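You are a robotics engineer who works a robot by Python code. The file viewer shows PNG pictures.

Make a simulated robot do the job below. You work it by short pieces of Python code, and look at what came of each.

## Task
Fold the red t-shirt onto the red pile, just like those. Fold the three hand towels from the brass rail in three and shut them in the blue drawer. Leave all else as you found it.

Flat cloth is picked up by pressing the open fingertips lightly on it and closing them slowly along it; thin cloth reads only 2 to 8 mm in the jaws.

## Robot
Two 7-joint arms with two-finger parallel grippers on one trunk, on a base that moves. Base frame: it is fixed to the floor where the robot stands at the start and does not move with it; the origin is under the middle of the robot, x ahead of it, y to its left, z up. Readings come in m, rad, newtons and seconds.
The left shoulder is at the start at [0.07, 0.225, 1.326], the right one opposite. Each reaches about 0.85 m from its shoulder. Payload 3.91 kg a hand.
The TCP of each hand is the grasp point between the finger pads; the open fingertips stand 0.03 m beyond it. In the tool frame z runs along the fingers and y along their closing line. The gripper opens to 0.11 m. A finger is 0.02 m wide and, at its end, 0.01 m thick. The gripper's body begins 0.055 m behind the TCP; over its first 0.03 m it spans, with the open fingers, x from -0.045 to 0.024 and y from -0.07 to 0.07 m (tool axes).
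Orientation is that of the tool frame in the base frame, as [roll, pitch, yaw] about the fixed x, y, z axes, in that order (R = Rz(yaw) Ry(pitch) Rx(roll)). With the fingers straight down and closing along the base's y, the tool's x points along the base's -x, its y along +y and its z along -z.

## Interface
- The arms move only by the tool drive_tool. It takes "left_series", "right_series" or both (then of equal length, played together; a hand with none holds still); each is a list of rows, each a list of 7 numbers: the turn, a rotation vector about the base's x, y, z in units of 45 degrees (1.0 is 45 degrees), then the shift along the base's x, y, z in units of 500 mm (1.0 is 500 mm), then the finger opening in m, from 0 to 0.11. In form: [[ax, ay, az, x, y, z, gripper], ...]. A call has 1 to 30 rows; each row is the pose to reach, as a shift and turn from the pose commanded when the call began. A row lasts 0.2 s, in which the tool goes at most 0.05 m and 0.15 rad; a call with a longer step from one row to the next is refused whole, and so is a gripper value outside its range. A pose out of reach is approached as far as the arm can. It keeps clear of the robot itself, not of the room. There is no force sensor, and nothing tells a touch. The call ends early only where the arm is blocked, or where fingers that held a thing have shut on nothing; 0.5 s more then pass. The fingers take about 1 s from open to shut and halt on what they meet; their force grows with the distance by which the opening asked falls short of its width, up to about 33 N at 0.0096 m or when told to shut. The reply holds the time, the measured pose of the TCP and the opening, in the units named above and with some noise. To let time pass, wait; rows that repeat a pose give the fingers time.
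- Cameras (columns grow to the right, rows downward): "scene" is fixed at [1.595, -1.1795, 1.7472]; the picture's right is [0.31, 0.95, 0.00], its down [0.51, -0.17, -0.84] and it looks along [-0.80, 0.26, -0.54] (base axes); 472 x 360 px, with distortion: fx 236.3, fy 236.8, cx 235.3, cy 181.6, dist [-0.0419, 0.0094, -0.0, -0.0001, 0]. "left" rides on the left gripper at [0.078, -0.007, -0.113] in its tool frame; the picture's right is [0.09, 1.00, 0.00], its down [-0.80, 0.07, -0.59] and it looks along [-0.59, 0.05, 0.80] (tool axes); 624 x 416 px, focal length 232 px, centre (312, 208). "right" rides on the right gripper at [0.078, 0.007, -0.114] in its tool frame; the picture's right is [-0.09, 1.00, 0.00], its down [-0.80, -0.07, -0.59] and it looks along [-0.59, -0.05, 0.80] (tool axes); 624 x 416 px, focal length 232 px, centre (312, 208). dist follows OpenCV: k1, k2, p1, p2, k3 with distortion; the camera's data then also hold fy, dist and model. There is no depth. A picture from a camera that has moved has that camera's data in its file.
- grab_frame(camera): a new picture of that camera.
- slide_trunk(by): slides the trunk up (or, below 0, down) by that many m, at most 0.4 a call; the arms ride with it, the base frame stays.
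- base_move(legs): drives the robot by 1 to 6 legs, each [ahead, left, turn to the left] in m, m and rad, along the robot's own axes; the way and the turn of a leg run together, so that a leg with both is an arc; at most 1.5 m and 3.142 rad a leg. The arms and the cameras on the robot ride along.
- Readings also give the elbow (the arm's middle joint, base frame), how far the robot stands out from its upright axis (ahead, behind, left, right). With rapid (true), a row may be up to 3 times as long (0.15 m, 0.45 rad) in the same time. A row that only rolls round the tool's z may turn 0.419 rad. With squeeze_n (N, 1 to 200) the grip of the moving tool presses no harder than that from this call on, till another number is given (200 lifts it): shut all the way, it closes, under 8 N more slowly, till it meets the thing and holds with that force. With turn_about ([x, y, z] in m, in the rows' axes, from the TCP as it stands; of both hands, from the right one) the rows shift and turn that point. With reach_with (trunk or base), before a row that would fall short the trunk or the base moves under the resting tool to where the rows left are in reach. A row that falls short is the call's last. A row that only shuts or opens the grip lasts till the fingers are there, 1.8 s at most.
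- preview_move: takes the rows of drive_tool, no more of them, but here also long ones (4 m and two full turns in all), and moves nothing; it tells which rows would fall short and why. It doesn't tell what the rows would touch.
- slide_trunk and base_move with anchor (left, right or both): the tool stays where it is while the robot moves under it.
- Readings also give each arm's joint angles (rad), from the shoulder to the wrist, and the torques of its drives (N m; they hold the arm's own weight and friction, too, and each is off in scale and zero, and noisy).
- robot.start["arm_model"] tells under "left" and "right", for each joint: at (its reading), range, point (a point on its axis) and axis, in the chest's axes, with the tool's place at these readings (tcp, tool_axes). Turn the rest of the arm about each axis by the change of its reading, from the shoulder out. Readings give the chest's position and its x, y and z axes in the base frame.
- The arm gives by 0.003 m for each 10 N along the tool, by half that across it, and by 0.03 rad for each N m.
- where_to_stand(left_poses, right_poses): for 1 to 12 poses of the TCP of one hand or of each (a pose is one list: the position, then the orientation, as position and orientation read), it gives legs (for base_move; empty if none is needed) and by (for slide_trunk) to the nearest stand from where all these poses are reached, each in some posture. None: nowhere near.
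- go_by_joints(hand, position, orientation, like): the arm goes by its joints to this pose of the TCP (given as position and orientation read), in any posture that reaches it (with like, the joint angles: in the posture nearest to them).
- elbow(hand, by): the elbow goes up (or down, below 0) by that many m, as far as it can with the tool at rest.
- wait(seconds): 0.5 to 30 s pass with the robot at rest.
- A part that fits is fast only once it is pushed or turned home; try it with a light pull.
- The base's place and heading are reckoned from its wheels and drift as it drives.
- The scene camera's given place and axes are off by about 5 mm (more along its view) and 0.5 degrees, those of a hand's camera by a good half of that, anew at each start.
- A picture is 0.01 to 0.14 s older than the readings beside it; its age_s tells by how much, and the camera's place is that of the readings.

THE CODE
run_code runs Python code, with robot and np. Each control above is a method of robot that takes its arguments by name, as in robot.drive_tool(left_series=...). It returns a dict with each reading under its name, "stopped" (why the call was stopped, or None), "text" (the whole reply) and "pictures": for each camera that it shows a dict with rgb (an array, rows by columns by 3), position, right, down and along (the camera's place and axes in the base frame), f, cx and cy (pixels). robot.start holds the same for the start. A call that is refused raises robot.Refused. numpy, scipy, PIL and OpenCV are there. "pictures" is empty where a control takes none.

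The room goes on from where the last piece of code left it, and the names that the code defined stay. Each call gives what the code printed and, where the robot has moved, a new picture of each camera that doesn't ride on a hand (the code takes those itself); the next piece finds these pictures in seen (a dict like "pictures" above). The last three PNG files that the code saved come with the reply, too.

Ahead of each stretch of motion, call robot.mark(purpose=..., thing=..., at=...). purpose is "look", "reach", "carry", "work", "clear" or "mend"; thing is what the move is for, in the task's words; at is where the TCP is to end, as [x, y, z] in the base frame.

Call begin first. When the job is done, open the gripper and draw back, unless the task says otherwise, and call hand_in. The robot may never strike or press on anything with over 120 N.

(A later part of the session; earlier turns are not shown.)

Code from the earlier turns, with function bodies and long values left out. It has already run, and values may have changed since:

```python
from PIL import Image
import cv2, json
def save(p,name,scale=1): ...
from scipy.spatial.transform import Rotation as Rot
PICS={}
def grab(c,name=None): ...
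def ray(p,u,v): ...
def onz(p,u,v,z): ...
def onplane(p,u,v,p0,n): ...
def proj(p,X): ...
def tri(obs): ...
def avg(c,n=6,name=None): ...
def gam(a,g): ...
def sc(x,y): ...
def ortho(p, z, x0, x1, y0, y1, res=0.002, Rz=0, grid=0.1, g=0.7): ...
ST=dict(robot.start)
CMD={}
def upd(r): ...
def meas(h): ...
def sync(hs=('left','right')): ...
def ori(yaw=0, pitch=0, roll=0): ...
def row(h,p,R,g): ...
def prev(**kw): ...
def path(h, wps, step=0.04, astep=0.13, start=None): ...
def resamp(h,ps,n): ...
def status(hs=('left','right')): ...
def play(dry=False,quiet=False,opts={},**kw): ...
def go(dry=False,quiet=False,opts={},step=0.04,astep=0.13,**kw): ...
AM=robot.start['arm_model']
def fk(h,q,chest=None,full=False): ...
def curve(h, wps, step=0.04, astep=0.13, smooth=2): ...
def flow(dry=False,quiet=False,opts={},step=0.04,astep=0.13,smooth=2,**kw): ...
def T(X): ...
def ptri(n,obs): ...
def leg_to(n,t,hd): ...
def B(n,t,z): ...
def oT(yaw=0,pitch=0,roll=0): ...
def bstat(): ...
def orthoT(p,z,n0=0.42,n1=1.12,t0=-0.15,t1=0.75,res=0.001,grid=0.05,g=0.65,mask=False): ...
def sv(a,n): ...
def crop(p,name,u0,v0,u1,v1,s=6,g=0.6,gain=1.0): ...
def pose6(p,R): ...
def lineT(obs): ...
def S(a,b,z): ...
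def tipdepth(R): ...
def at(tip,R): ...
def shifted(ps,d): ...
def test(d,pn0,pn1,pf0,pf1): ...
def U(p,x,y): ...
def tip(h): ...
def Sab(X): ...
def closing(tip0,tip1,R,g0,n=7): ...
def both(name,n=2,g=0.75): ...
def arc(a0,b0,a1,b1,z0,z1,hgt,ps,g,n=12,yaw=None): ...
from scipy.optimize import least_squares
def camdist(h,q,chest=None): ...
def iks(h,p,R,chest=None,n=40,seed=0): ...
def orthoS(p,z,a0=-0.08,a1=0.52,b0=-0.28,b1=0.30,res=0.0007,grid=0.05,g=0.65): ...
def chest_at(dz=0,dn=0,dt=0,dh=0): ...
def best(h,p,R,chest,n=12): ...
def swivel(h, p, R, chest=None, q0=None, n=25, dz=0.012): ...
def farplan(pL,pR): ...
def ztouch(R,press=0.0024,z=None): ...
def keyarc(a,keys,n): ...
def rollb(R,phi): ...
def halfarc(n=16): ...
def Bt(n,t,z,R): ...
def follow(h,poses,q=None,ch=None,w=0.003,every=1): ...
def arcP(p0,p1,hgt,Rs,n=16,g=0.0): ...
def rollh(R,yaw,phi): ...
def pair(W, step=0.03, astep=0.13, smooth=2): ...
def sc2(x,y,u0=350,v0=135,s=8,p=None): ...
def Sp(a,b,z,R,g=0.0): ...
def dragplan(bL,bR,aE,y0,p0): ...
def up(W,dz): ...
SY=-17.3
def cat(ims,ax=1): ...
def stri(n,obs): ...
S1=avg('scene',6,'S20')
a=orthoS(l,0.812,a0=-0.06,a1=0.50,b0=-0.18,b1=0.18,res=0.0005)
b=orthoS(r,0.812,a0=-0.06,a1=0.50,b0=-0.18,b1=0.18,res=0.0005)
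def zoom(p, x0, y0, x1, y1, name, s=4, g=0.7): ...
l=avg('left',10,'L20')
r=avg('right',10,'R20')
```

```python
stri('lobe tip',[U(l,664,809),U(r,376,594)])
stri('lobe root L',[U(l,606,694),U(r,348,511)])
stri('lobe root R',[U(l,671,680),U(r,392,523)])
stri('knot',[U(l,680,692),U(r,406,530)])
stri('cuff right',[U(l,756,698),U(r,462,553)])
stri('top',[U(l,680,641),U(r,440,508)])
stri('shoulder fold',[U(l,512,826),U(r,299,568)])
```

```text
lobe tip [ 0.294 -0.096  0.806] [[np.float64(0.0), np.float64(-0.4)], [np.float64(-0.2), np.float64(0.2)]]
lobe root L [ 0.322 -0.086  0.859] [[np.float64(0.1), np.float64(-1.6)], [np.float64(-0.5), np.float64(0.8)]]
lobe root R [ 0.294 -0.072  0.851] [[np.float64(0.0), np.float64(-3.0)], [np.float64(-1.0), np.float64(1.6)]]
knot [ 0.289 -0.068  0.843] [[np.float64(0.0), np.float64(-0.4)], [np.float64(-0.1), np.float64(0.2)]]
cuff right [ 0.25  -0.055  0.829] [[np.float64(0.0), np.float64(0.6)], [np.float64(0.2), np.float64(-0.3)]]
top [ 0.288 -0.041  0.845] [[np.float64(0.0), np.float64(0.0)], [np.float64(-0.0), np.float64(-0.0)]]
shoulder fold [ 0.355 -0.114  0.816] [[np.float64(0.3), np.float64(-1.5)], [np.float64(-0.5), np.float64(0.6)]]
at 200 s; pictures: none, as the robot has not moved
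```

```python
stri('hem tip',[U(r,701,819),U(PICS['L20'],1215,850)]) if False else None
print('hem tip on table',Sab(onz(r,*U(r,701,819)[1:],0.804)) if True else '')
R45=oT(SY,45)
def arc2(keys,n):
    from scipy.interpolate import PchipInterpolator
    k=np.array(keys); f=PchipInterpolator(k[:,0],k[:,1:]); out=[]
    for s in np.linspace(0,1,n+1)[1:]:
        a,b,z,p=f(s); R=oT(SY,p); out.append((at(S(a,b,z),R),R,0.0))
    return out
zt=ztouch(R45)
Wl=[Sp(0.304,-0.115,0.87,R45,0.045),Sp(0.304,-0.092,0.826,R45,0.045)]
Wr=[Sp(0.050,-0.100,0.86,R45,0.04),Sp(0.050,-0.088,zt,R45,0.04)]
KL=[(0,0.304,-0.092,0.826,45),(0.3,0.306,-0.085,0.862,28),(0.65,0.312,-0.035,0.866,0),(1,0.316,0.008,0.836,-22)]
KR=[(0,0.050,-0.088,zt,45),(0.3,0.047,-0.072,0.848,22),(0.65,0.040,-0.025,0.856,-10),(1,0.034,0.016,0.822,-35)]
AL=arc2(KL,12);AR=arc2(KR,12)
P1=pair({'left':Wl,'right':Wr},step=0.035)
t=play(dry=True,left=P1['left']+AL,right=P1['right']+AR)
follow('left',P1['left']+AL,every=4);follow('right',P1['right']+AR,every=4)
```

```text
hem tip on table [ 0.0533 -0.0987  0.804 ]
19 rows: right hand would fall short: row 16, 17, 18, 19 (row 16: the arm would meet the robot's body; short by 0.006 m and 0.052 rad; another posture of the arm reaches the last pose; with reach_with the robot looks for a place from which the rows are in reach)
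   [0.63 0.32 0.97] [ 0.89  1.38 -1.49  2.32 -0.51 -0.7   1.72] elb [0.36 0.62 1.28] cam 0.11 e 0.0001
   [0.6  0.31 0.89] [ 0.62  1.3  -1.73  2.18  0.35 -0.65  1.12] elb [0.35 0.61 1.24] cam 0.11 e 0.0
   [0.62 0.31 0.88] [ 0.69  1.22 -1.64  2.1  -0.02 -0.7   1.36] elb [0.38 0.6  1.23] cam 0.11 e 0.0001
   [0.66 0.3  0.89] [ 0.98  0.93 -1.44  1.86 -1.12 -0.53  2.03] elb [0.46 0.56 1.22] cam 0.11 e 0.0
   [0.72 0.28 0.89] [ 1.23  0.44 -1.61  1.12 -1.47 -0.11  1.96] elb [0.56 0.44 1.23] cam 0.103 e 0.0001
   [0.74 0.28 0.86] [ 1.29  0.02 -2.07  0.46 -1.47  0.38  1.73] elb [0.58 0.32 1.23] cam 0.097 e 0.0003
   [0.55 0.09 0.96] [ 0.69  0.62 -1.81  2.25  0.79 -1.48  0.77] elb [ 0.46 -0.28  1.12] cam 0.11 e 0.0002
   [0.54 0.07 0.88] [ 1.04  0.22 -2.4   1.96  0.88 -1.78  1.65] elb [ 0.55 -0.17  1.16] cam 0.11 e 0.0
   [0.55 0.06 0.86] [ 0.69  0.47 -1.94  1.92  0.83 -1.59  1.32] elb [ 0.47 -0.24  1.11] cam 0.11 e 0.0001
   [0.6  0.04 0.88] [ 0.03  0.22 -0.79  1.87  0.71 -1.75  0.4 ] elb [ 0.32 -0.17  1.03] cam 0.1 e 0.0
   [0.65 0.02 0.87] [ 0.17 -0.2  -0.13  1.45  0.06 -2.01  0.44] elb [ 0.37 -0.06  1.04] cam 0.064 e 0.0027
   [0.67 0.01 0.85] [ 0.37 -0.23  0.05  1.08  0.   -2.01  0.41] elb [ 0.42 -0.05  1.06] cam 0.059 e 0.006
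at 200 s; pictures: scene
```

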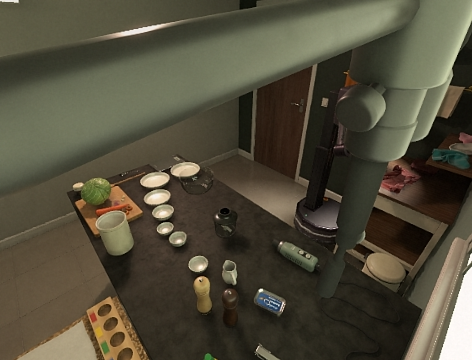

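```python
def arc3(keys,n,y0=SY):
    # keys: s,a,b,z,pitch(about a axis),extra yaw of the hand about its own finger axis before the pitch
    from scipy.interpolate import PchipInterpolator
    k=np.array(keys); f=PchipInterpolator(k[:,0],k[:,1:]); out=[]
    for s in np.linspace(0,1,n+1)[1:]:
        a,b,z,p,y=f(s); R=oT(SY,p)*oT(SY,0).inv()*oT(SY+y,0); out.append((at(S(a,b,z),R),R,0.0))
    return out
import io,contextlib
def qdry(**kw):
    with contextlib.redirect_stdout(io.StringIO()): return play(dry=True,**kw)
for y0,y1,pe in [(0,30,-35),(0,50,-35),(20,50,-35),(30,60,-40),(30,30,-35),(45,45,-35)]:
    R0=oT(SY,45)*oT(SY,0).inv()*oT(SY+y0,0)
    Wr=[Sp(0.050,-0.100,0.86,R0,0.04),Sp(0.050,-0.088,zt,R0,0.04)]
    P1=pair({'left':Wl,'right':Wr},step=0.035)
    KR=[(0,0.050,-0.088,zt,45,y0),(0.3,0.047,-0.072,0.848,22,y0+(y1-y0)*.3),(0.65,0.040,-0.025,0.856,-10,y0+(y1-y0)*.75),(1,0.034,0.016,0.822,pe,y1)]
    print(y0,y1,pe,qdry(left=P1['left']+AL,right=P1['right']+arc3(KR,12))[:200])
```

```text
0 30 -35 right hand would fall short: row 15, 16, 17, 18, 19 (row 15: the arm would meet the robot's body; short by 0.015 m and 0.122 rad; another posture of the arm reaches the last pose; with reach_with the 
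0 50 -35 right hand would fall short: row 14, 15, 16, 17, 18, 19 (row 14: the arm would meet the robot's body; short by 0.008 m and 0.087 rad; another posture of the arm reaches the last pose; with reach_with 
20 50 -35 right hand would fall short: row 13, 14, 15, 16, 17, 18 (row 13: the arm would meet the robot's body; short by 0.011 m and 0.105 rad; another posture of the arm reaches the last pose; with reach_with 
30 60 -40 right hand would fall short: row 12, 13, 14, 15, 16, 17, 18 (row 12: the arm would meet the robot's body; short by 0.011 m and 0.105 rad; another posture of the arm reaches the last pose; with reach_w
30 30 -35 right hand would fall short: row 13, 14, 15, 16, 17, 18 (row 13: the arm would meet the robot's body; short by 0.007 m and 0.052 rad; another posture of the arm reaches the last pose; with reach_with 
45 45 -35 right hand would fall short: row 13, 14, 15, 16, 17, 18 (row 13: the arm would meet the robot's body; short by 0.017 m and 0.14 rad; another posture of the arm reaches the last pose; with reach_with t
at 200 s; pictures: scene
```

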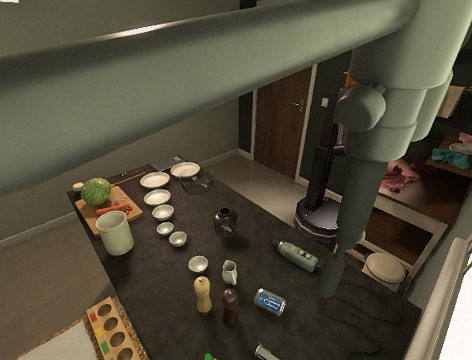

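```python
for y0,y1,pe in [(0,0,-15),(0,-20,-35),(0,-40,-35),(-15,-40,-35),(-15,-55,-40),(0,-25,-28)]:
    R0=oT(SY,45)*oT(SY,0).inv()*oT(SY+y0,0)
    Wr=[Sp(0.050,-0.100,0.86,R0,0.04),Sp(0.050,-0.088,zt,R0,0.04)]
    P1=pair({'left':Wl,'right':Wr},step=0.035)
    KR=[(0,0.050,-0.088,zt,45,y0),(0.3,0.047,-0.072,0.848,22,y0+(y1-y0)*.3),(0.65,0.040,-0.025,0.856,45+(pe-45)*.69,y0+(y1-y0)*.75),(1,0.034,0.016,0.822,pe,y1)]
    print(y0,y1,pe,qdry(left=P1['left']+AL,right=P1['right']+arc3(KR,12))[:200])
```

```text
0 0 -15 every row is in reach
0 -20 -35 right hand would fall short: row 17, 18, 19 (row 17: joint 6 at its end (1 is at the shoulder); short by 0.007 m and 0.052 rad; another posture of the arm reaches the last pose; with reach_with the ro
0 -40 -35 right hand would fall short: row 17, 18, 19 (row 17: joint 6 at its end (1 is at the shoulder); short by 0.007 m and 0.052 rad; another posture of the arm reaches the last pose; with reach_with the ro
-15 -40 -35 right hand would fall short: row 19, 20, 21 (row 19: joint 6 at its end (1 is at the shoulder); short by 0.007 m and 0.052 rad; another posture of the arm reaches the last pose; with reach_with the ro
-15 -55 -40 right hand would fall short: row 18, 19, 20, 21 (row 18: joint 6 at its end (1 is at the shoulder); short by 0.005 m and 0.035 rad; another posture of the arm reaches the last pose; with reach_with th
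0 -25 -28 every row is in reach
at 200 s; pictures: scene
```

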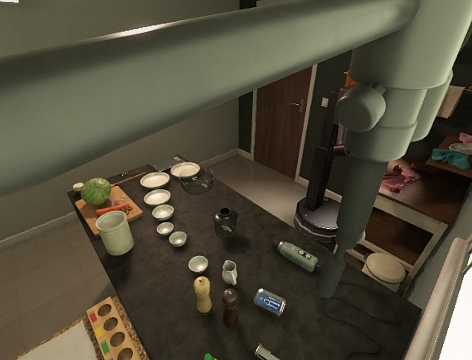

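```python
robot.mark(purpose='reach',thing='red t-shirt (near sleeve tip and hem corner)',at=[float(x) for x in Wl[-1][0]])
Wl=[Sp(0.304,-0.113,0.858,R45,0.045)]
Wr=[Sp(0.052,-0.098,0.835,R45,0.04)]
play(**pair({'left':Wl,'right':Wr},step=0.035))
l,r=both('21',n=3)
```

```text
left p [0.406  0.5349 0.8785] err mm [-0.6 -0.  -0.7] ang [-0.003  0.    -0.   ] gap 0.0438 elb [0.067, 0.703, 1.233] 
    q [0.602, 1.267, -1.805, 2.14, 0.482, -0.607, 1.056] tau [4.96, 7.81, 4.97, 6.84, 1.18, 0.27, -0.11]
right p [0.4543 0.2874 0.8565] err mm [-0.9  0.2  0.3] ang [-0.003  0.     0.001] gap 0.0403 elb [0.556, 0.073, 1.146] 
    q [0.972, 0.202, -2.381, 1.862, 0.777, -1.782, 1.798] tau [9.88, -2.29, 7.26, 5.48, 0.6, -0.26, -0.06]
t 202.1 base [0.1622, 0.1948, 0.44] chest [0.1658, 0.1941, 1.3252] out [0.4, 0.26, 0.58, 0.34]
at 203 s; pictures: scene, a.png, b.png
```

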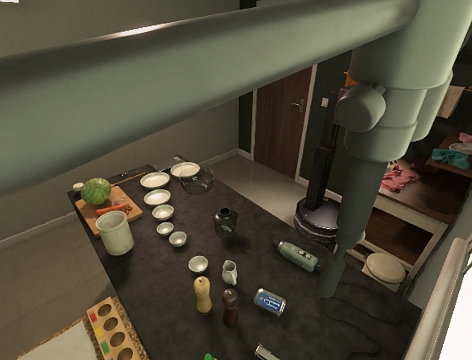

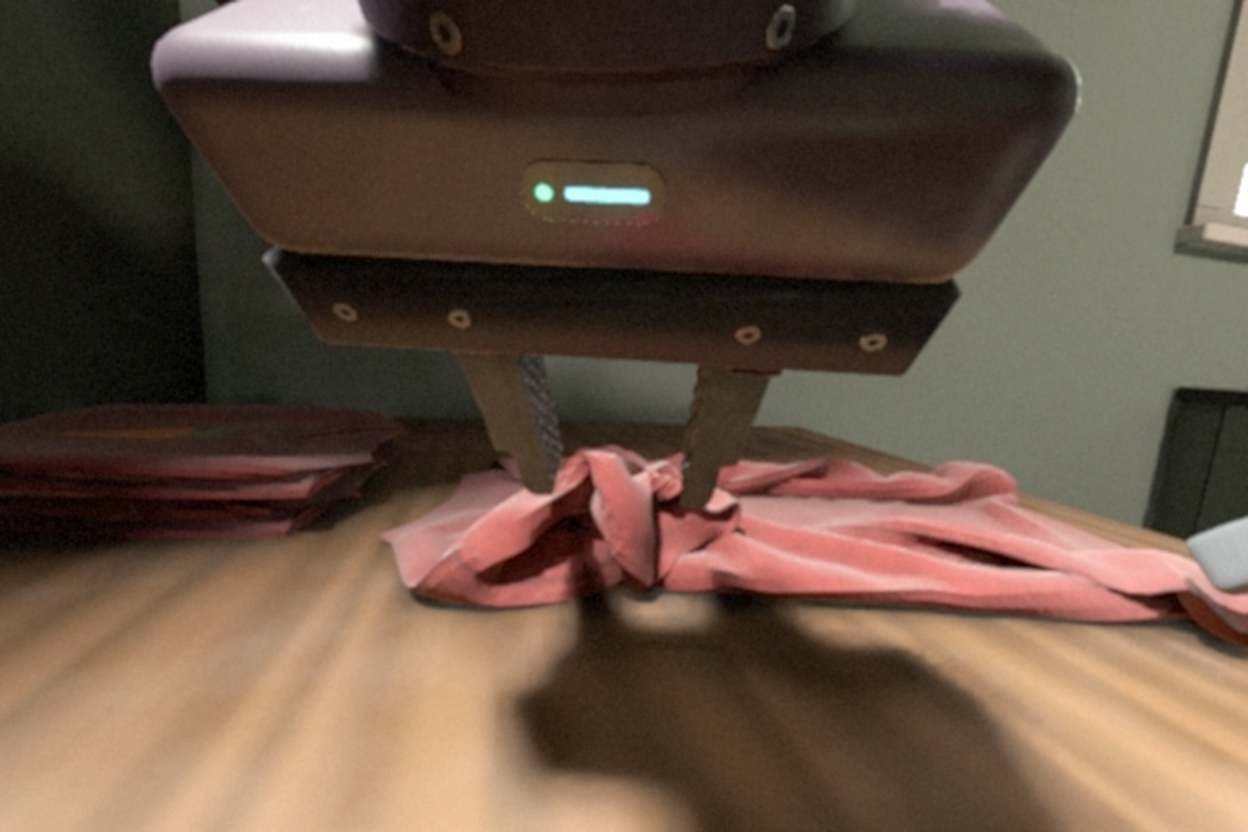

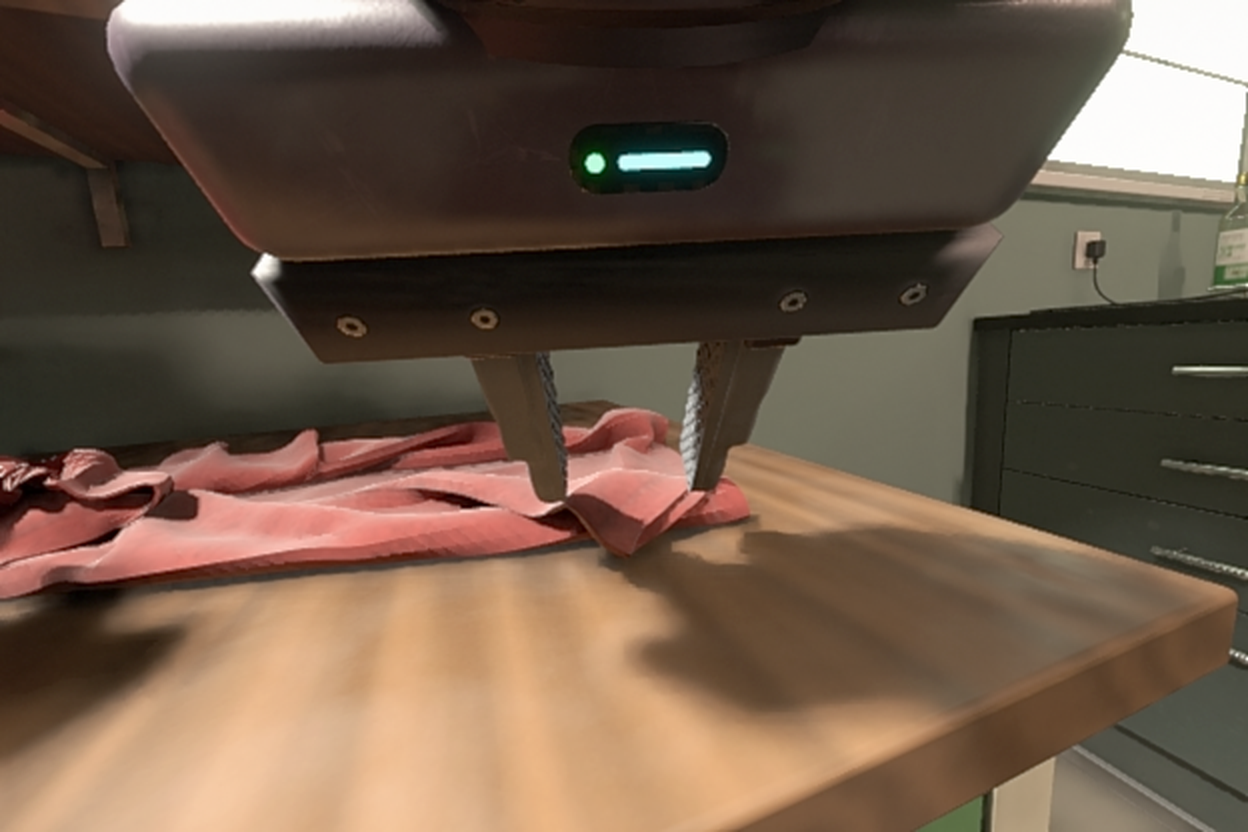

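```python
stri('lobe tip',[U(l,650,586),U(PICS['L20'],664,809),U(PICS['R20'],376,594)])
stri('lobe root',[U(l,588,452),U(PICS['L20'],606,694),U(PICS['R20'],348,511)])
stri('hem tip',[U(r,622,557),U(PICS['R20'],701,819)])
stri('hem mid',[U(r,568,503),U(PICS['R20'],661,742)])
stri('base corner',[U(r,750,516),U(PICS['R20'],857,826)])
stri('far hem top',[U(r,618,409),U(PICS['R20'],812,521),U(PICS['L20'],958,537)])
stri('far hem end',[U(r,668,420),U(PICS['R20'],880,552),U(PICS['L20'],1028,556)])
```

```text
lobe tip [ 0.292 -0.097  0.808] [[np.float64(1.4), np.float64(-1.3)], [np.float64(-1.8), np.float64(0.1)], [np.float64(0.0), np.float64(0.8)]]
lobe root [ 0.321 -0.086  0.859] [[np.float64(1.0), np.float64(-0.3)], [np.float64(-1.0), np.float64(-1.5)], [np.float64(-0.5), np.float64(0.9)]]
hem tip [ 0.054 -0.099  0.806] [[np.float64(-1.0), np.float64(-0.3)], [np.float64(0.7), np.float64(0.8)]]
hem mid [ 0.074 -0.093  0.826] [[np.float64(1.7), np.float64(0.4)], [np.float64(-1.2), np.float64(-1.1)]]
base corner [-0.001 -0.07   0.806] [[np.float64(1.1), np.float64(0.2)], [np.float64(-1.0), np.float64(-1.2)]]
far hem top [0.052 0.109 0.826] [[np.float64(5.2), np.float64(-3.2)], [np.float64(-3.4), np.float64(0.7)], [np.float64(-3.8), np.float64(0.7)]]
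far hem end [0.009 0.098 0.82 ] [[np.float64(1.7), np.float64(-0.6)], [np.float64(-1.5), np.float64(-0.8)], [np.float64(-0.8), np.float64(0.5)]]
at 203 s; pictures: none, as the robot has not moved
```

```python
robot.mark(purpose='reach',thing='red t-shirt (near sleeve tip and hem corner)',at=[float(x) for x in Sp(0.304,-0.092,0.827,R45)[0]])
Wl=[Sp(0.304,-0.106,0.838,R45,0.045),Sp(0.304,-0.093,0.828,R45,0.045)]
Wr=[Sp(0.053,-0.104,0.818,R45,0.05),Sp(0.053,-0.093,0.8095,R45,0.05)]
P1=pair({'left':Wl,'right':Wr},step=0.012,smooth=1)
cl=closing(S(0.304,-0.093,0.828),S(0.304,-0.090,0.829),R45,0.045,6)
cr=closing(S(0.053,-0.093,0.8095),S(0.053,-0.090,0.8095),R45,0.05,6)
play(left=P1['left']+cl,right=P1['right']+cr)
l,r=both('22',n=2)
```

```text
left p [0.429  0.538  0.8506] err mm [-0.4  0.   0.4] ang [-0.003  0.     0.001] gap 0.003 elb [0.087, 0.699, 1.211] 
    q [0.602, 1.166, -1.773, 2.012, 0.436, -0.599, 1.107] tau [5.38, 5.94, 4.76, 6.25, 1.44, 0.23, -0.1]
right p [0.4622 0.2896 0.8303] err mm [-0.8  0.3 -0.4] ang [-0.004 -0.     0.001] gap 0.0022 elb [0.546, 0.063, 1.131] 
    q [0.902, 0.22, -2.351, 1.766, 0.77, -1.703, 1.772] tau [10.51, -2.14, 6.65, 5.55, 0.68, -0.18, 0.01]
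t 216.5 base [0.1622, 0.1949, 0.44] chest [0.1657, 0.1941, 1.3252] out [0.42, 0.26, 0.57, 0.34]
at 217 s; pictures: scene, a.png, b.png
```

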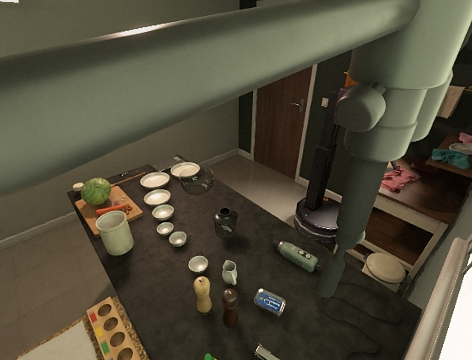

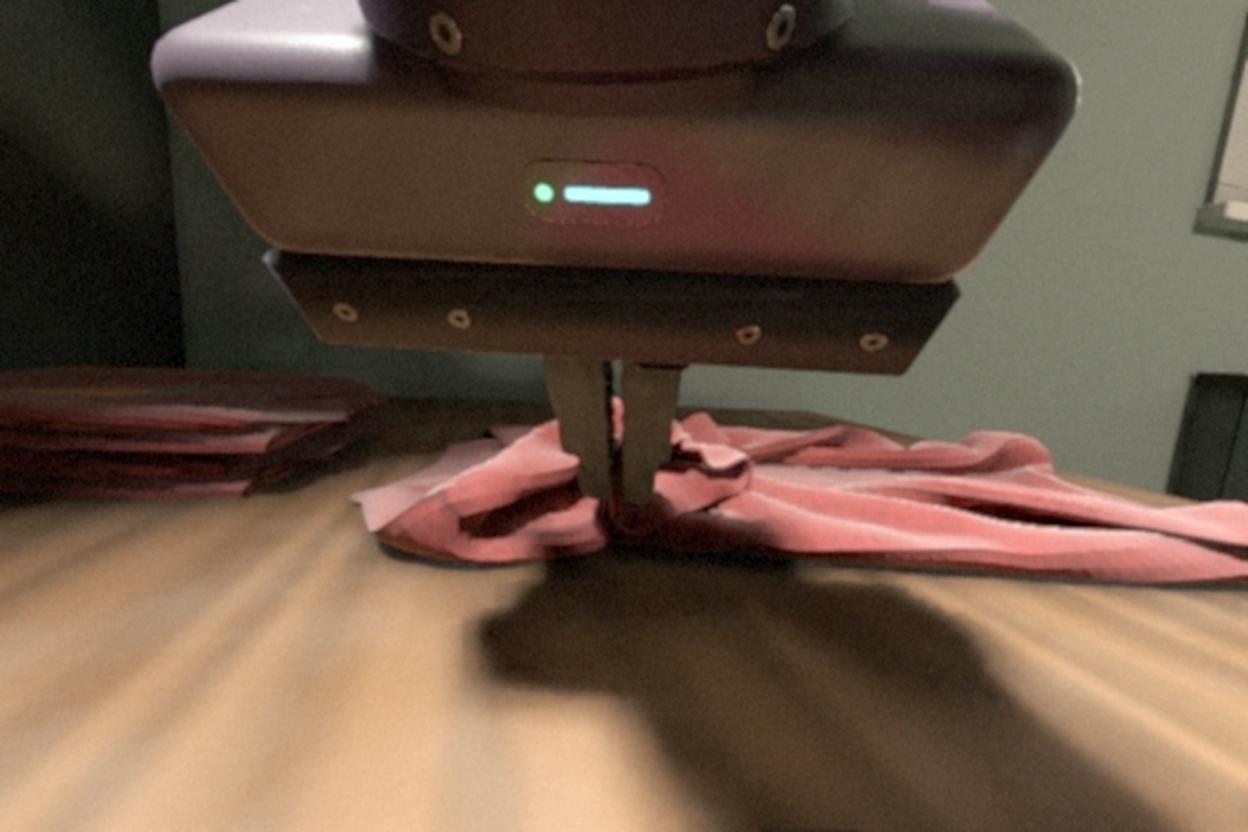

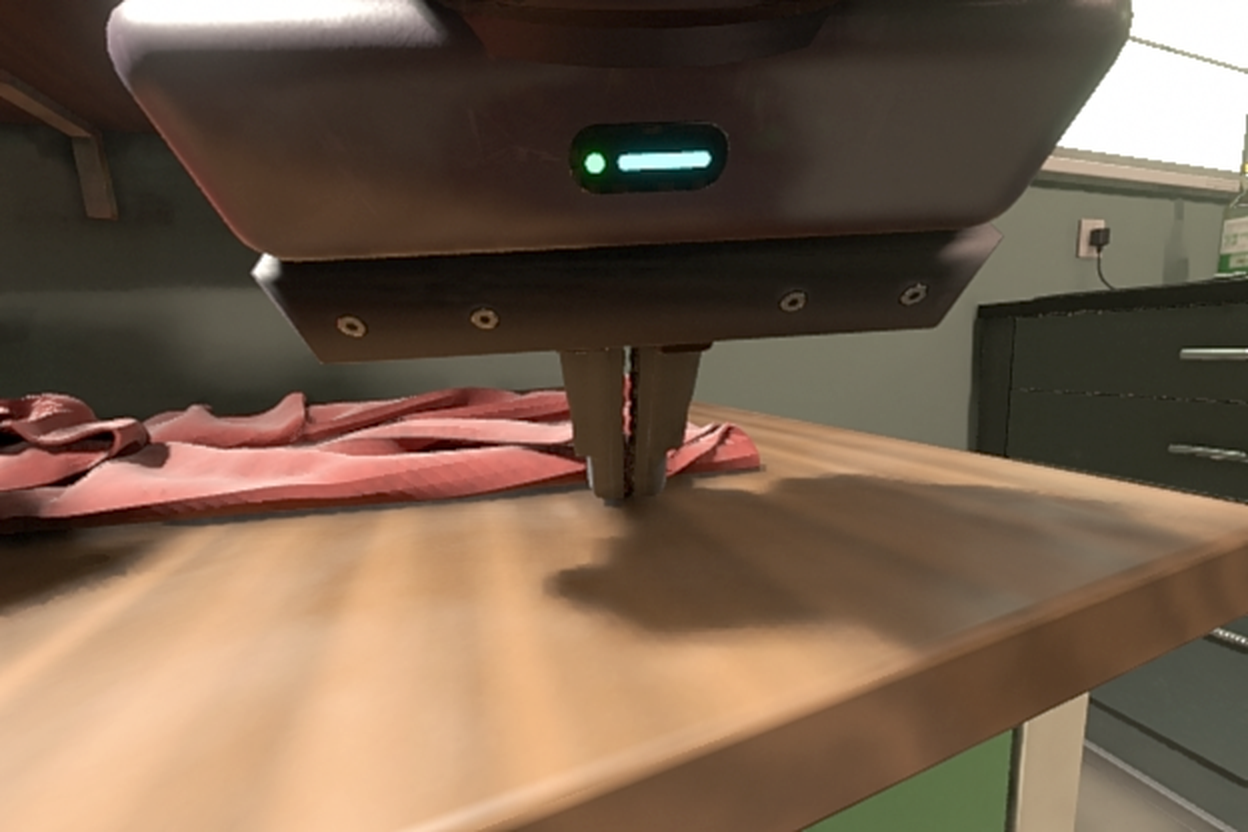

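```python
KL=[(0,0.304,-0.090,0.829,45),(0.3,0.306,-0.080,0.864,28),(0.65,0.312,-0.032,0.868,0),(1,0.316,0.008,0.842,-22)]
AL=arc2(KL,12)
y0,y1,pe=0,-25,-28
KR=[(0,0.053,-0.090,0.8095,45,y0),(0.3,0.049,-0.074,0.850,22,y0+(y1-y0)*.3),(0.65,0.042,-0.026,0.858,45+(pe-45)*.69,y0+(y1-y0)*.75),(1,0.036,0.014,0.826,pe,y1)]
AR=arc3(KR,12)
t=qdry(left=AL,right=AR); print(t)
if 'fall short' not in t:
    robot.mark(purpose='work',thing='red t-shirt (fold near sleeve and hem corner in)',at=[float(x) for x in AL[-1][0]])
    play(left=AL,right=AR)
    l,r=both('23',n=2); S1=avg('scene',4); crop(S1,'c.png',370,135,472,225,s=8)
```

```text
every row is in reach
STOPPED stopped in row 12 (left hand): the arm was blocked; the commanded pose is now the measured one 
 t: 219.6
left_position: [0.5334, 0.5619, 0.8846]
left_orientation: [3.142, -0.274, -3.004]
left_finger_gap: 0.003
left_joint angles: [1.299, 0.33, -1.773, 0.974, -1.45, 0.047, 1.932]
left_joint torques: [15.91, 1.36, 7.1, -2.4, -0.43, 0.0, -0.06]
left_elbow: [0.349, 0.614, 1.244]
right_position: [0.5808, 0.2894, 0.873]
right_orientation: [-2.995, -0.323, 2.85]
right_finger_gap: 0.0019
right_joint angles: [0.208, -0.07, -0.361, 1.44, 0.56, -2.009, 0.522]
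right_joint torques: [13.96, -3.29, 0.41, 7.94, -0.04, -0.54, 0.02]
right_elbow: [0.382, 0.076, 1.038]
left joints allow a turn about the tool's z of: [5.411, -1.047]
right joints allow a turn about the tool's z of: [2.443, 0.0]
trunk travel left (down, up): [-0.822, 0.118]
robot x, y, heading: [0.1615, 0.1908, 0.436]
stands out: [0.62, 0.27, 0.38, 0.28]
chest position: [0.1547, 0.1898, 1.3259]
chest axes: [[0.9059, 0.4235, 0.0061], [-0.4235, 0.9059, -0.0016], [-0.0062, -0.0012, 1.0]]
stopped in row 12 (left hand): the arm was blocked; the commanded pose is now the measured one
left p [0.5334 0.5619 0.8846] err mm [-23.7  -5.5  14.8] ang [ 0.015 -0.109  0.003] gap 0.003 elb [0.349, 0.614, 1.244] 
    q [1.299, 0.33, -1.773, 0.974, -1.45, 0.047, 1.932] tau [15.91, 1.36, 7.1, -2.4, -0.43, 0.0, -0.06]
right p [0.5808 0.2894 0.873 ] err mm [-22.5  -1.7  20.5] ang [ 0.029 -0.132  0.032] gap 0.0019 elb [0.382, 0.076, 1.038] 
    q [0.208, -0.07, -0.361, 1.44, 0.56, -2.009, 0.522] tau [13.96, -3.29, 0.41, 7.94, -0.04, -0.54, 0.02]
t 219.6 base [0.1615, 0.1908, 0.436] chest [0.1547, 0.1898, 1.3259] out [0.62, 0.27, 0.38, 0.28]
Traceback (most recent call last):
  File "code96", line 9, in <module>
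    play(left=AL,right=AR)
    ~~~~^^^^^^^^^^^^^^^^^^
  File "code5", line 41, in play
    print('STOPPED',r['stopped'],'\n',r['text']); status(); sync(list(kw)); raise RuntimeError('stopped')
                                                                            ^^^^^^^^^^^^^^^^^^^^^^^^^^^^^
RuntimeError: stopped
at 220 s; pictures: scene
```

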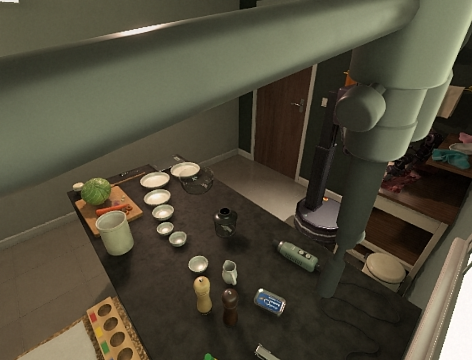

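```python
for h in ('left','right'):
    P,R,pts=fk(h,ST[h+'_joint angles'],full=True); print(h,[T(x).round(3).tolist() for x in pts],T(P).round(3),'tip',Sab(tip(h)))
l,r=both('23',n=2); S2=avg('scene',6,'S23')
crop(S2,'c.png',370,105,472,225,s=8)
```

```text
left [[0.287, 0.26, 1.327], [0.287, 0.33, 1.327], [0.369, 0.36, 1.304], [0.566, 0.409, 1.247], [0.785, 0.259, 1.141], [0.768, 0.268, 1.069], [0.754, 0.272, 1.016]] [0.719 0.283 0.886] tip [ 0.3137 -0.0131  0.8557]
right [[0.288, -0.05, 1.327], [0.288, -0.12, 1.327], [0.307, -0.113, 1.239], [0.37, -0.092, 1.039], [0.637, 0.011, 1.046], [0.71, -0.003, 1.053], [0.692, 0.003, 1.001]] [0.647 0.016 0.875] tip [ 0.0373 -0.0049  0.8449]
at 221 s; pictures: a.png, b.png, c.png
```

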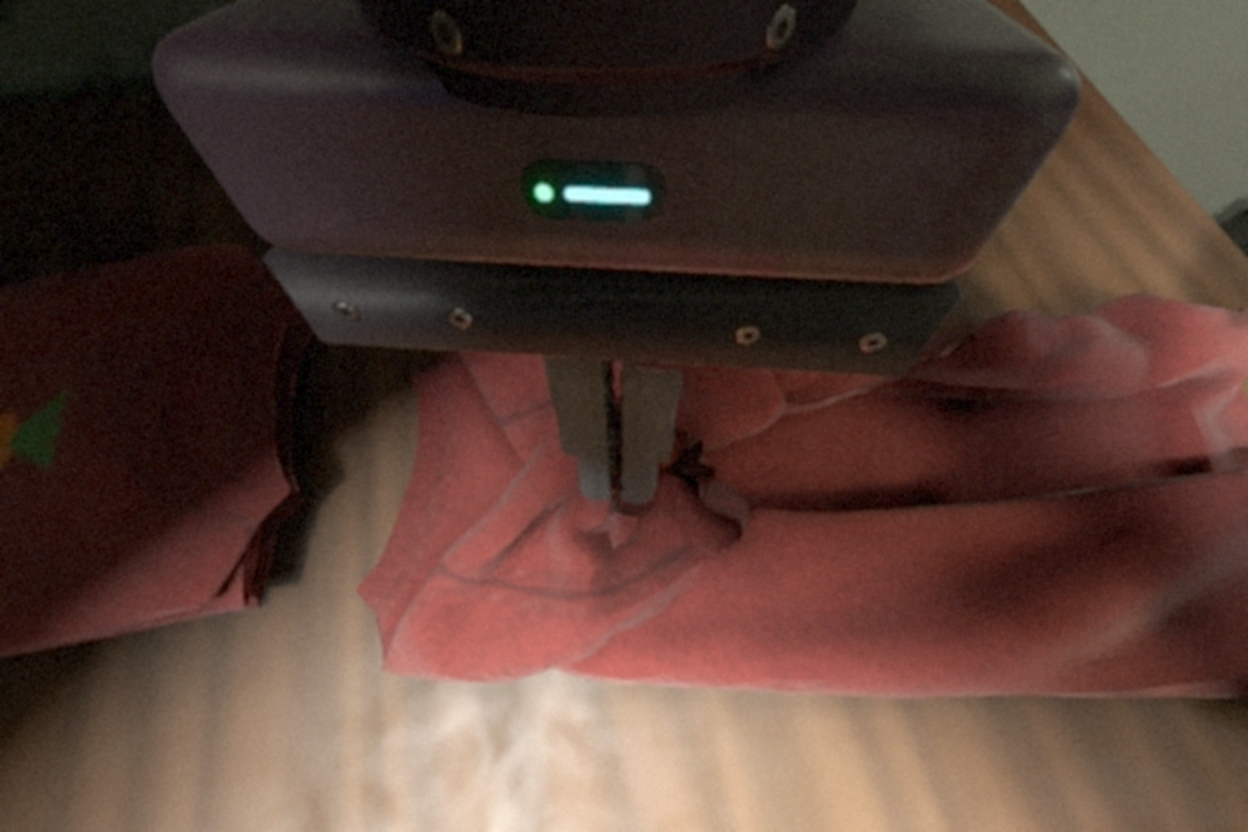

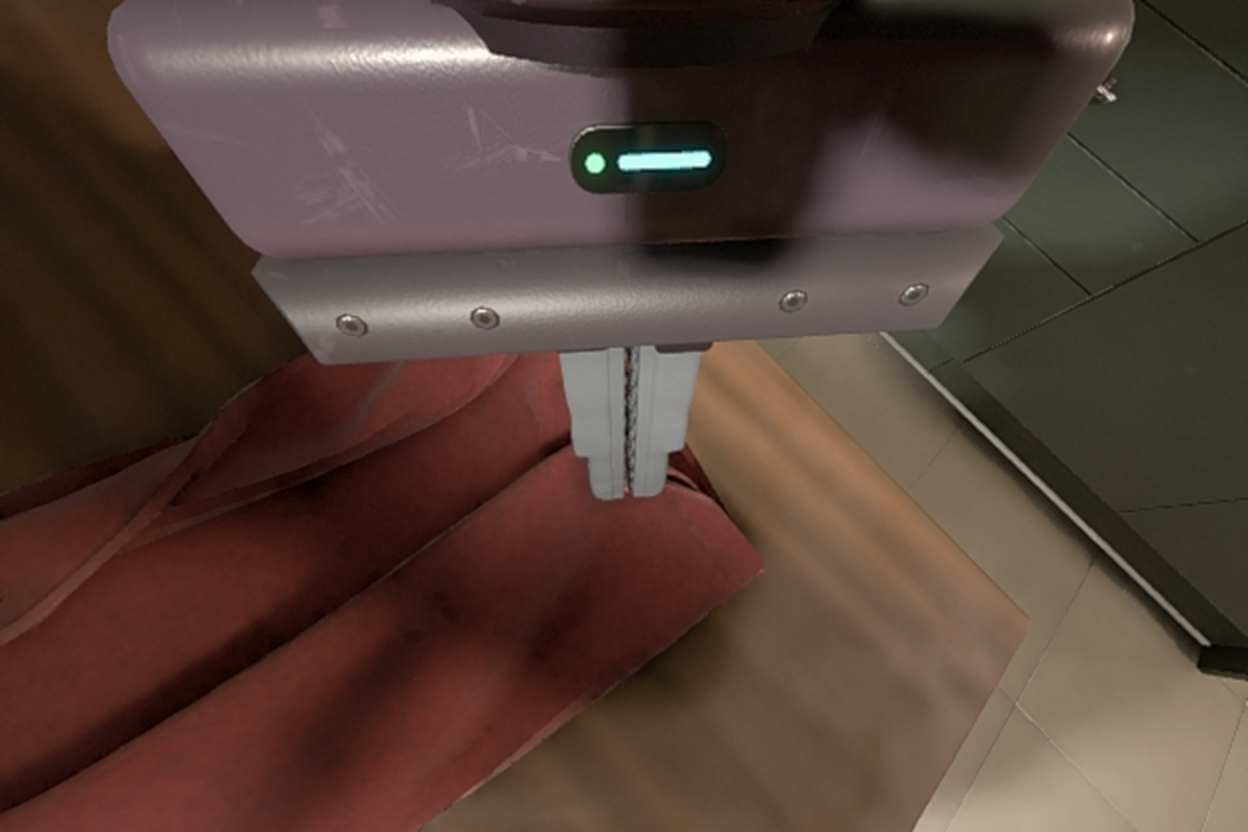

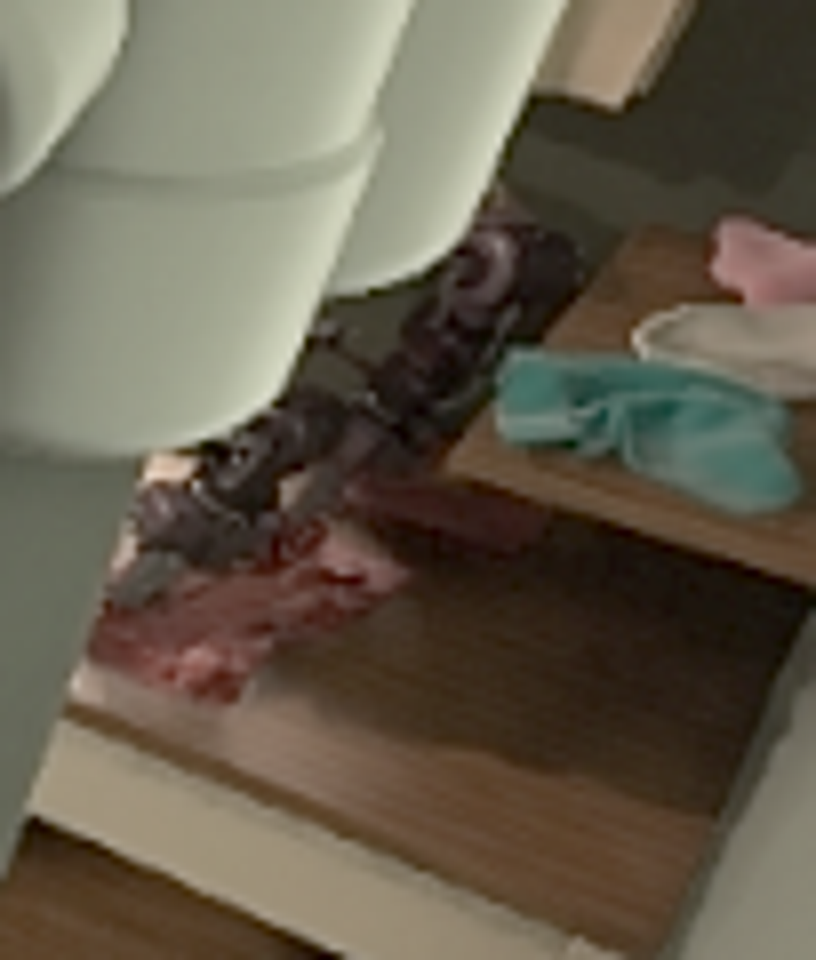

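```python
BOX={'shelf':((0.84,-0.13,1.10),(1.10,0.54,1.17)),'wall':((-2,0.69,0),(2,1.0,2.5)),'back':((1.09,-2,0),(1.5,1,2.5)),
     'table':((0.465,-0.097,0.0),(1.085,0.69,0.80)),'rail':((-0.14,0.625,1.415),(0.85,0.70,1.445))}
def boxd(P,bx):
    lo,hi=np.array(bx[0]),np.array(bx[1]); return np.linalg.norm(np.maximum(np.maximum(lo-P,P-hi),0),axis=-1)
def spheres(h,q,ch=None):
    P,R,pts=fk(h,q,ch,True); S_=[]
    for a,b,ra,rb,nm in [(pts[1],pts[3],0.06,0.045,'upper'),(pts[3],pts[4],0.04,0.052,'fore'),(pts[4],pts[6],0.052,0.04,'wrist')]:
        for s in np.linspace(0,1,6): S_.append((a+(b-a)*s,ra+(rb-ra)*s,nm))
    for y in (-0.05,0,0.05): S_.append((P+R@np.array([-0.01,y,-0.088]),0.036,'hand'))
    S_.append((P+R@np.array([0.078,0,-0.12]),0.026,'cam'))
    return S_
def room(h,poses,q=None,ch=None,w=0.003,boxes=None,ret=False):
    q=np.array(ST[h+'_joint angles'] if q is None else q,float); lo,hi=np.array(AM[h]['range']).T; best={}
    for i,(p,R,g) in enumerate(poses):
        q0=q.copy(); Rm=R.as_matrix()
        def f(x):
            P,M=fk(h,x,ch); return np.r_[P-p,0.2*Rot.from_matrix(M@Rm.T).as_rotvec(),w*(x-q0)]
        q=least_squares(f,np.clip(q,lo+1e-3,hi-1e-3),bounds=(lo,hi),max_nfev=25).x
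        for c,rad,nm in spheres(h,q,ch):
            for k,bx in (boxes or BOX).items():
                d=boxd(T(c),bx)-rad
                if k not in best or d<best[k][0]: best[k]=(round(float(d),3),nm,i)
    print(h,{k:v for k,v in best.items() if v[0]<0.08})
    return q
room('left',[tuple(CMD['left'])])
Ll=path('left',[Sp(0.315,-0.004,0.850,oT(SY,-6)),Sp(0.316,0.010,0.836,oT(SY,-3))],0.012,0.09)
Rr=path('right',[AR[-1]],0.01,0.06)
room('left',Ll);room('right',Rr); print(qdry(left=Ll,right=Rr))
```

```text
left {'shelf': (0.001, 'wrist', 0)}
left {'shelf': (0.017, 'wrist', 0)}
right {}
every row is in reach
at 221 s; pictures: scene
```

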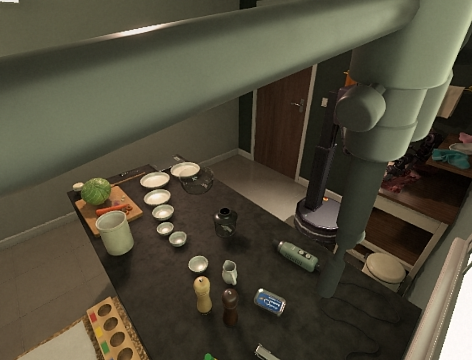

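```python
robot.mark(purpose='mend',thing='red t-shirt (wrist off the shelf, lay the tips down)',at=[float(x) for x in Ll[-1][0]])
play(left=Ll,right=Rr,quiet=True)
Rl=CMD['left'][1]; Rr_=CMD['right'][1]
Wl=[Sp(0.316,0.016,0.838,Rl,0.018),Sp(0.316,0.020,0.848,oT(SY,2),0.035),Sp(0.33,0.0,0.90,oT(SY,18),0.04),Sp(0.35,-0.03,0.94,oT(SY,30),0.04)]
Wr=[Sp(0.036,0.020,0.828,Rr_,0.018),Sp(0.036,0.026,0.838,Rr_,0.035),Sp(0.04,0.03,0.885,oT(SY-8,0),0.04),Sp(0.045,0.03,0.91,oT(SY+10,22),0.04)]
P1=pair({'left':Wl[:2],'right':Wr[:2]},step=0.005,smooth=1)
robot.mark(purpose='clear',thing='red t-shirt',at=[float(x) for x in Wl[-1][0]])
play(**P1,quiet=True)
P2=pair({'left':Wl[2:],'right':Wr[2:]},step=0.03)
t=qdry(**P2);print(t); room('left',P2['left']);room('right',P2['right'])
if 'fall short' not in t: play(**P2)
l,r=both('24',n=3)
```

```text
every row is in reach
left {'shelf': (0.059, 'fore', 0), 'wall': (0.041, 'upper', 8)}
right {}
left p [0.4923 0.5949 0.9648] err mm [ 3.5  2.5 -1.2] ang [ 0.001 -0.007  0.005] gap 0.0406 elb [0.122, 0.723, 1.289] 
    q [1.297, 1.211, -1.752, 2.089, -0.7, -0.525, 1.888] tau [8.49, 1.59, 9.25, 3.42, 1.0, -0.23, -0.1]
right p [0.5955 0.2986 0.9307] err mm [ 2.2  1.8 -7.1] ang [-0.005  0.01   0.006] gap 0.039 elb [0.385, -0.047, 1.04] 
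    q [0.052, 0.332, -0.703, 1.991, 0.264, -1.566, 0.614] tau [8.32, -2.09, 4.3, 8.39, 0.23, 0.22, -0.05]
t 226.9 base [0.162, 0.1909, 0.436] chest [0.1664, 0.1945, 1.3263] out [0.5, 0.26, 0.57, 0.38]
at 229 s; pictures: scene, a.png, b.png
```

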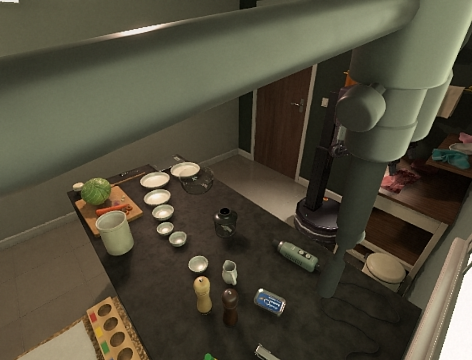

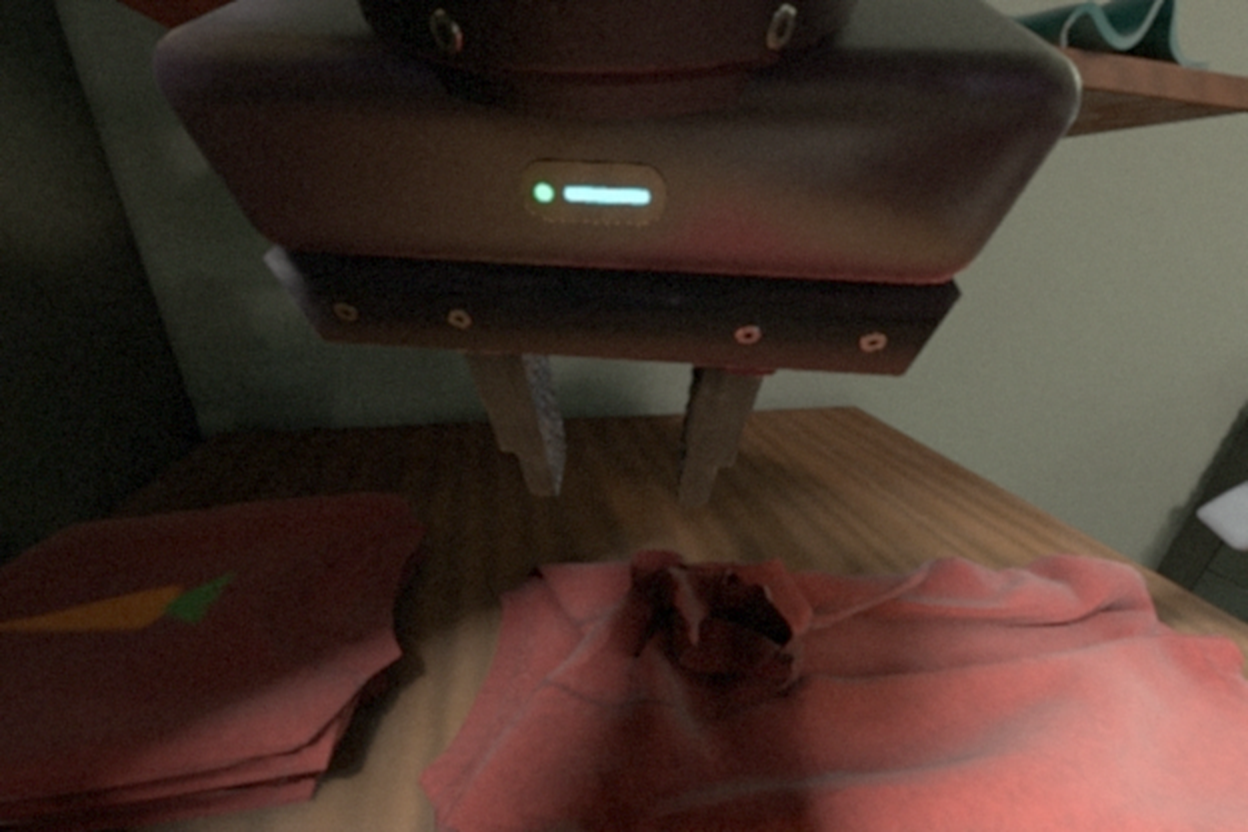

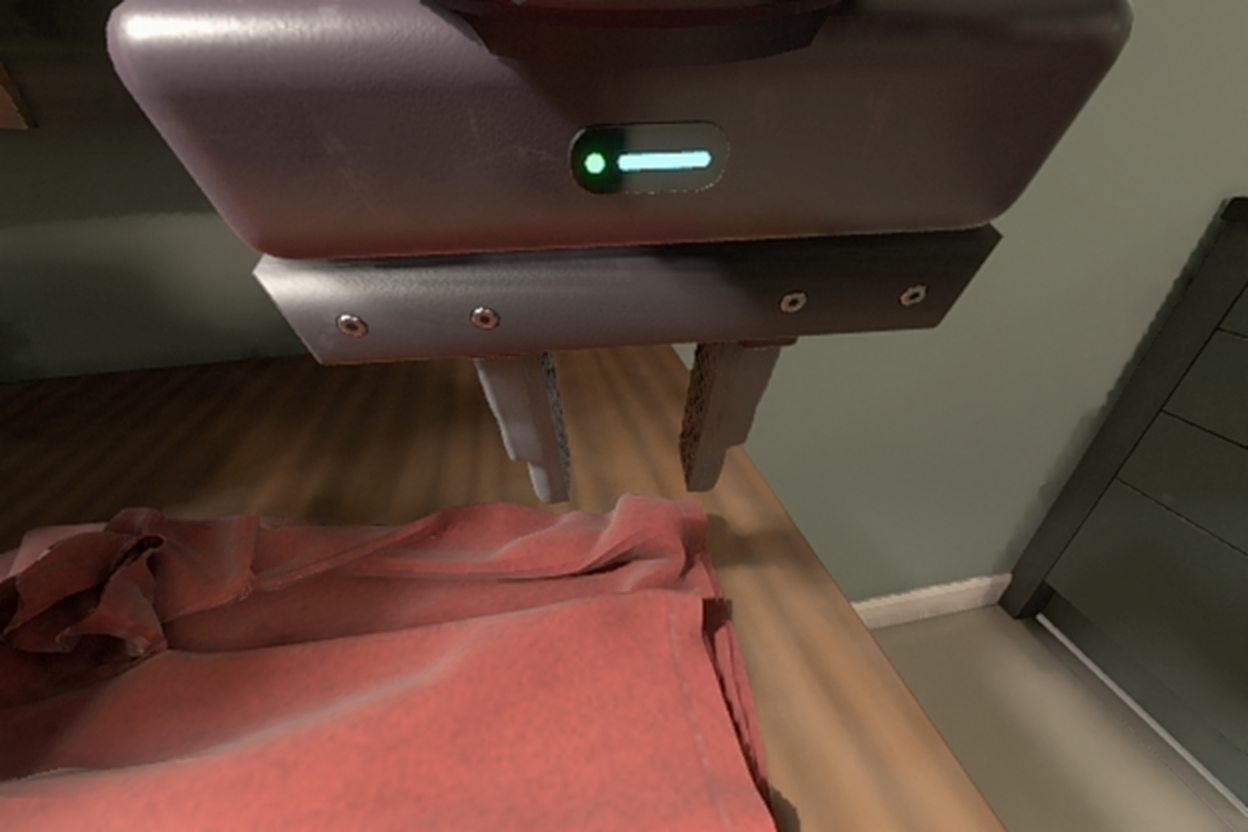

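```python
sync(); status()
a=orthoS(l,0.812,a0=-0.06,a1=0.50,b0=-0.14,b1=0.18,res=0.0005)
b=orthoS(r,0.812,a0=-0.06,a1=0.50,b0=-0.14,b1=0.18,res=0.0005)
Image.fromarray(np.r_[a,b]).save('a.png')
l=avg('left',10,'L24');r=avg('right',10,'R24')
zoom(l,500,500,900,760,'b.png',3,g=0.5); zoom(r,0,470,330,700,'c.png',4,g=0.6)
```

```text
left p [0.4923 0.5949 0.9648] err mm [0. 0. 0.] ang [0. 0. 0.] gap 0.0406 elb [0.122, 0.723, 1.289] 
    q [1.297, 1.211, -1.752, 2.089, -0.7, -0.525, 1.888] tau [8.49, 1.59, 9.25, 3.42, 1.0, -0.23, -0.1]
right p [0.5955 0.2986 0.9307] err mm [0. 0. 0.] ang [0. 0. 0.] gap 0.039 elb [0.385, -0.047, 1.04] 
    q [0.052, 0.332, -0.703, 1.991, 0.264, -1.566, 0.614] tau [8.32, -2.09, 4.3, 8.39, 0.23, 0.22, -0.05]
t 226.9 base [0.162, 0.1909, 0.436] chest [0.1664, 0.1945, 1.3263] out [0.5, 0.26, 0.57, 0.38]
at 229 s; pictures: a.png, b.png, c.png
```

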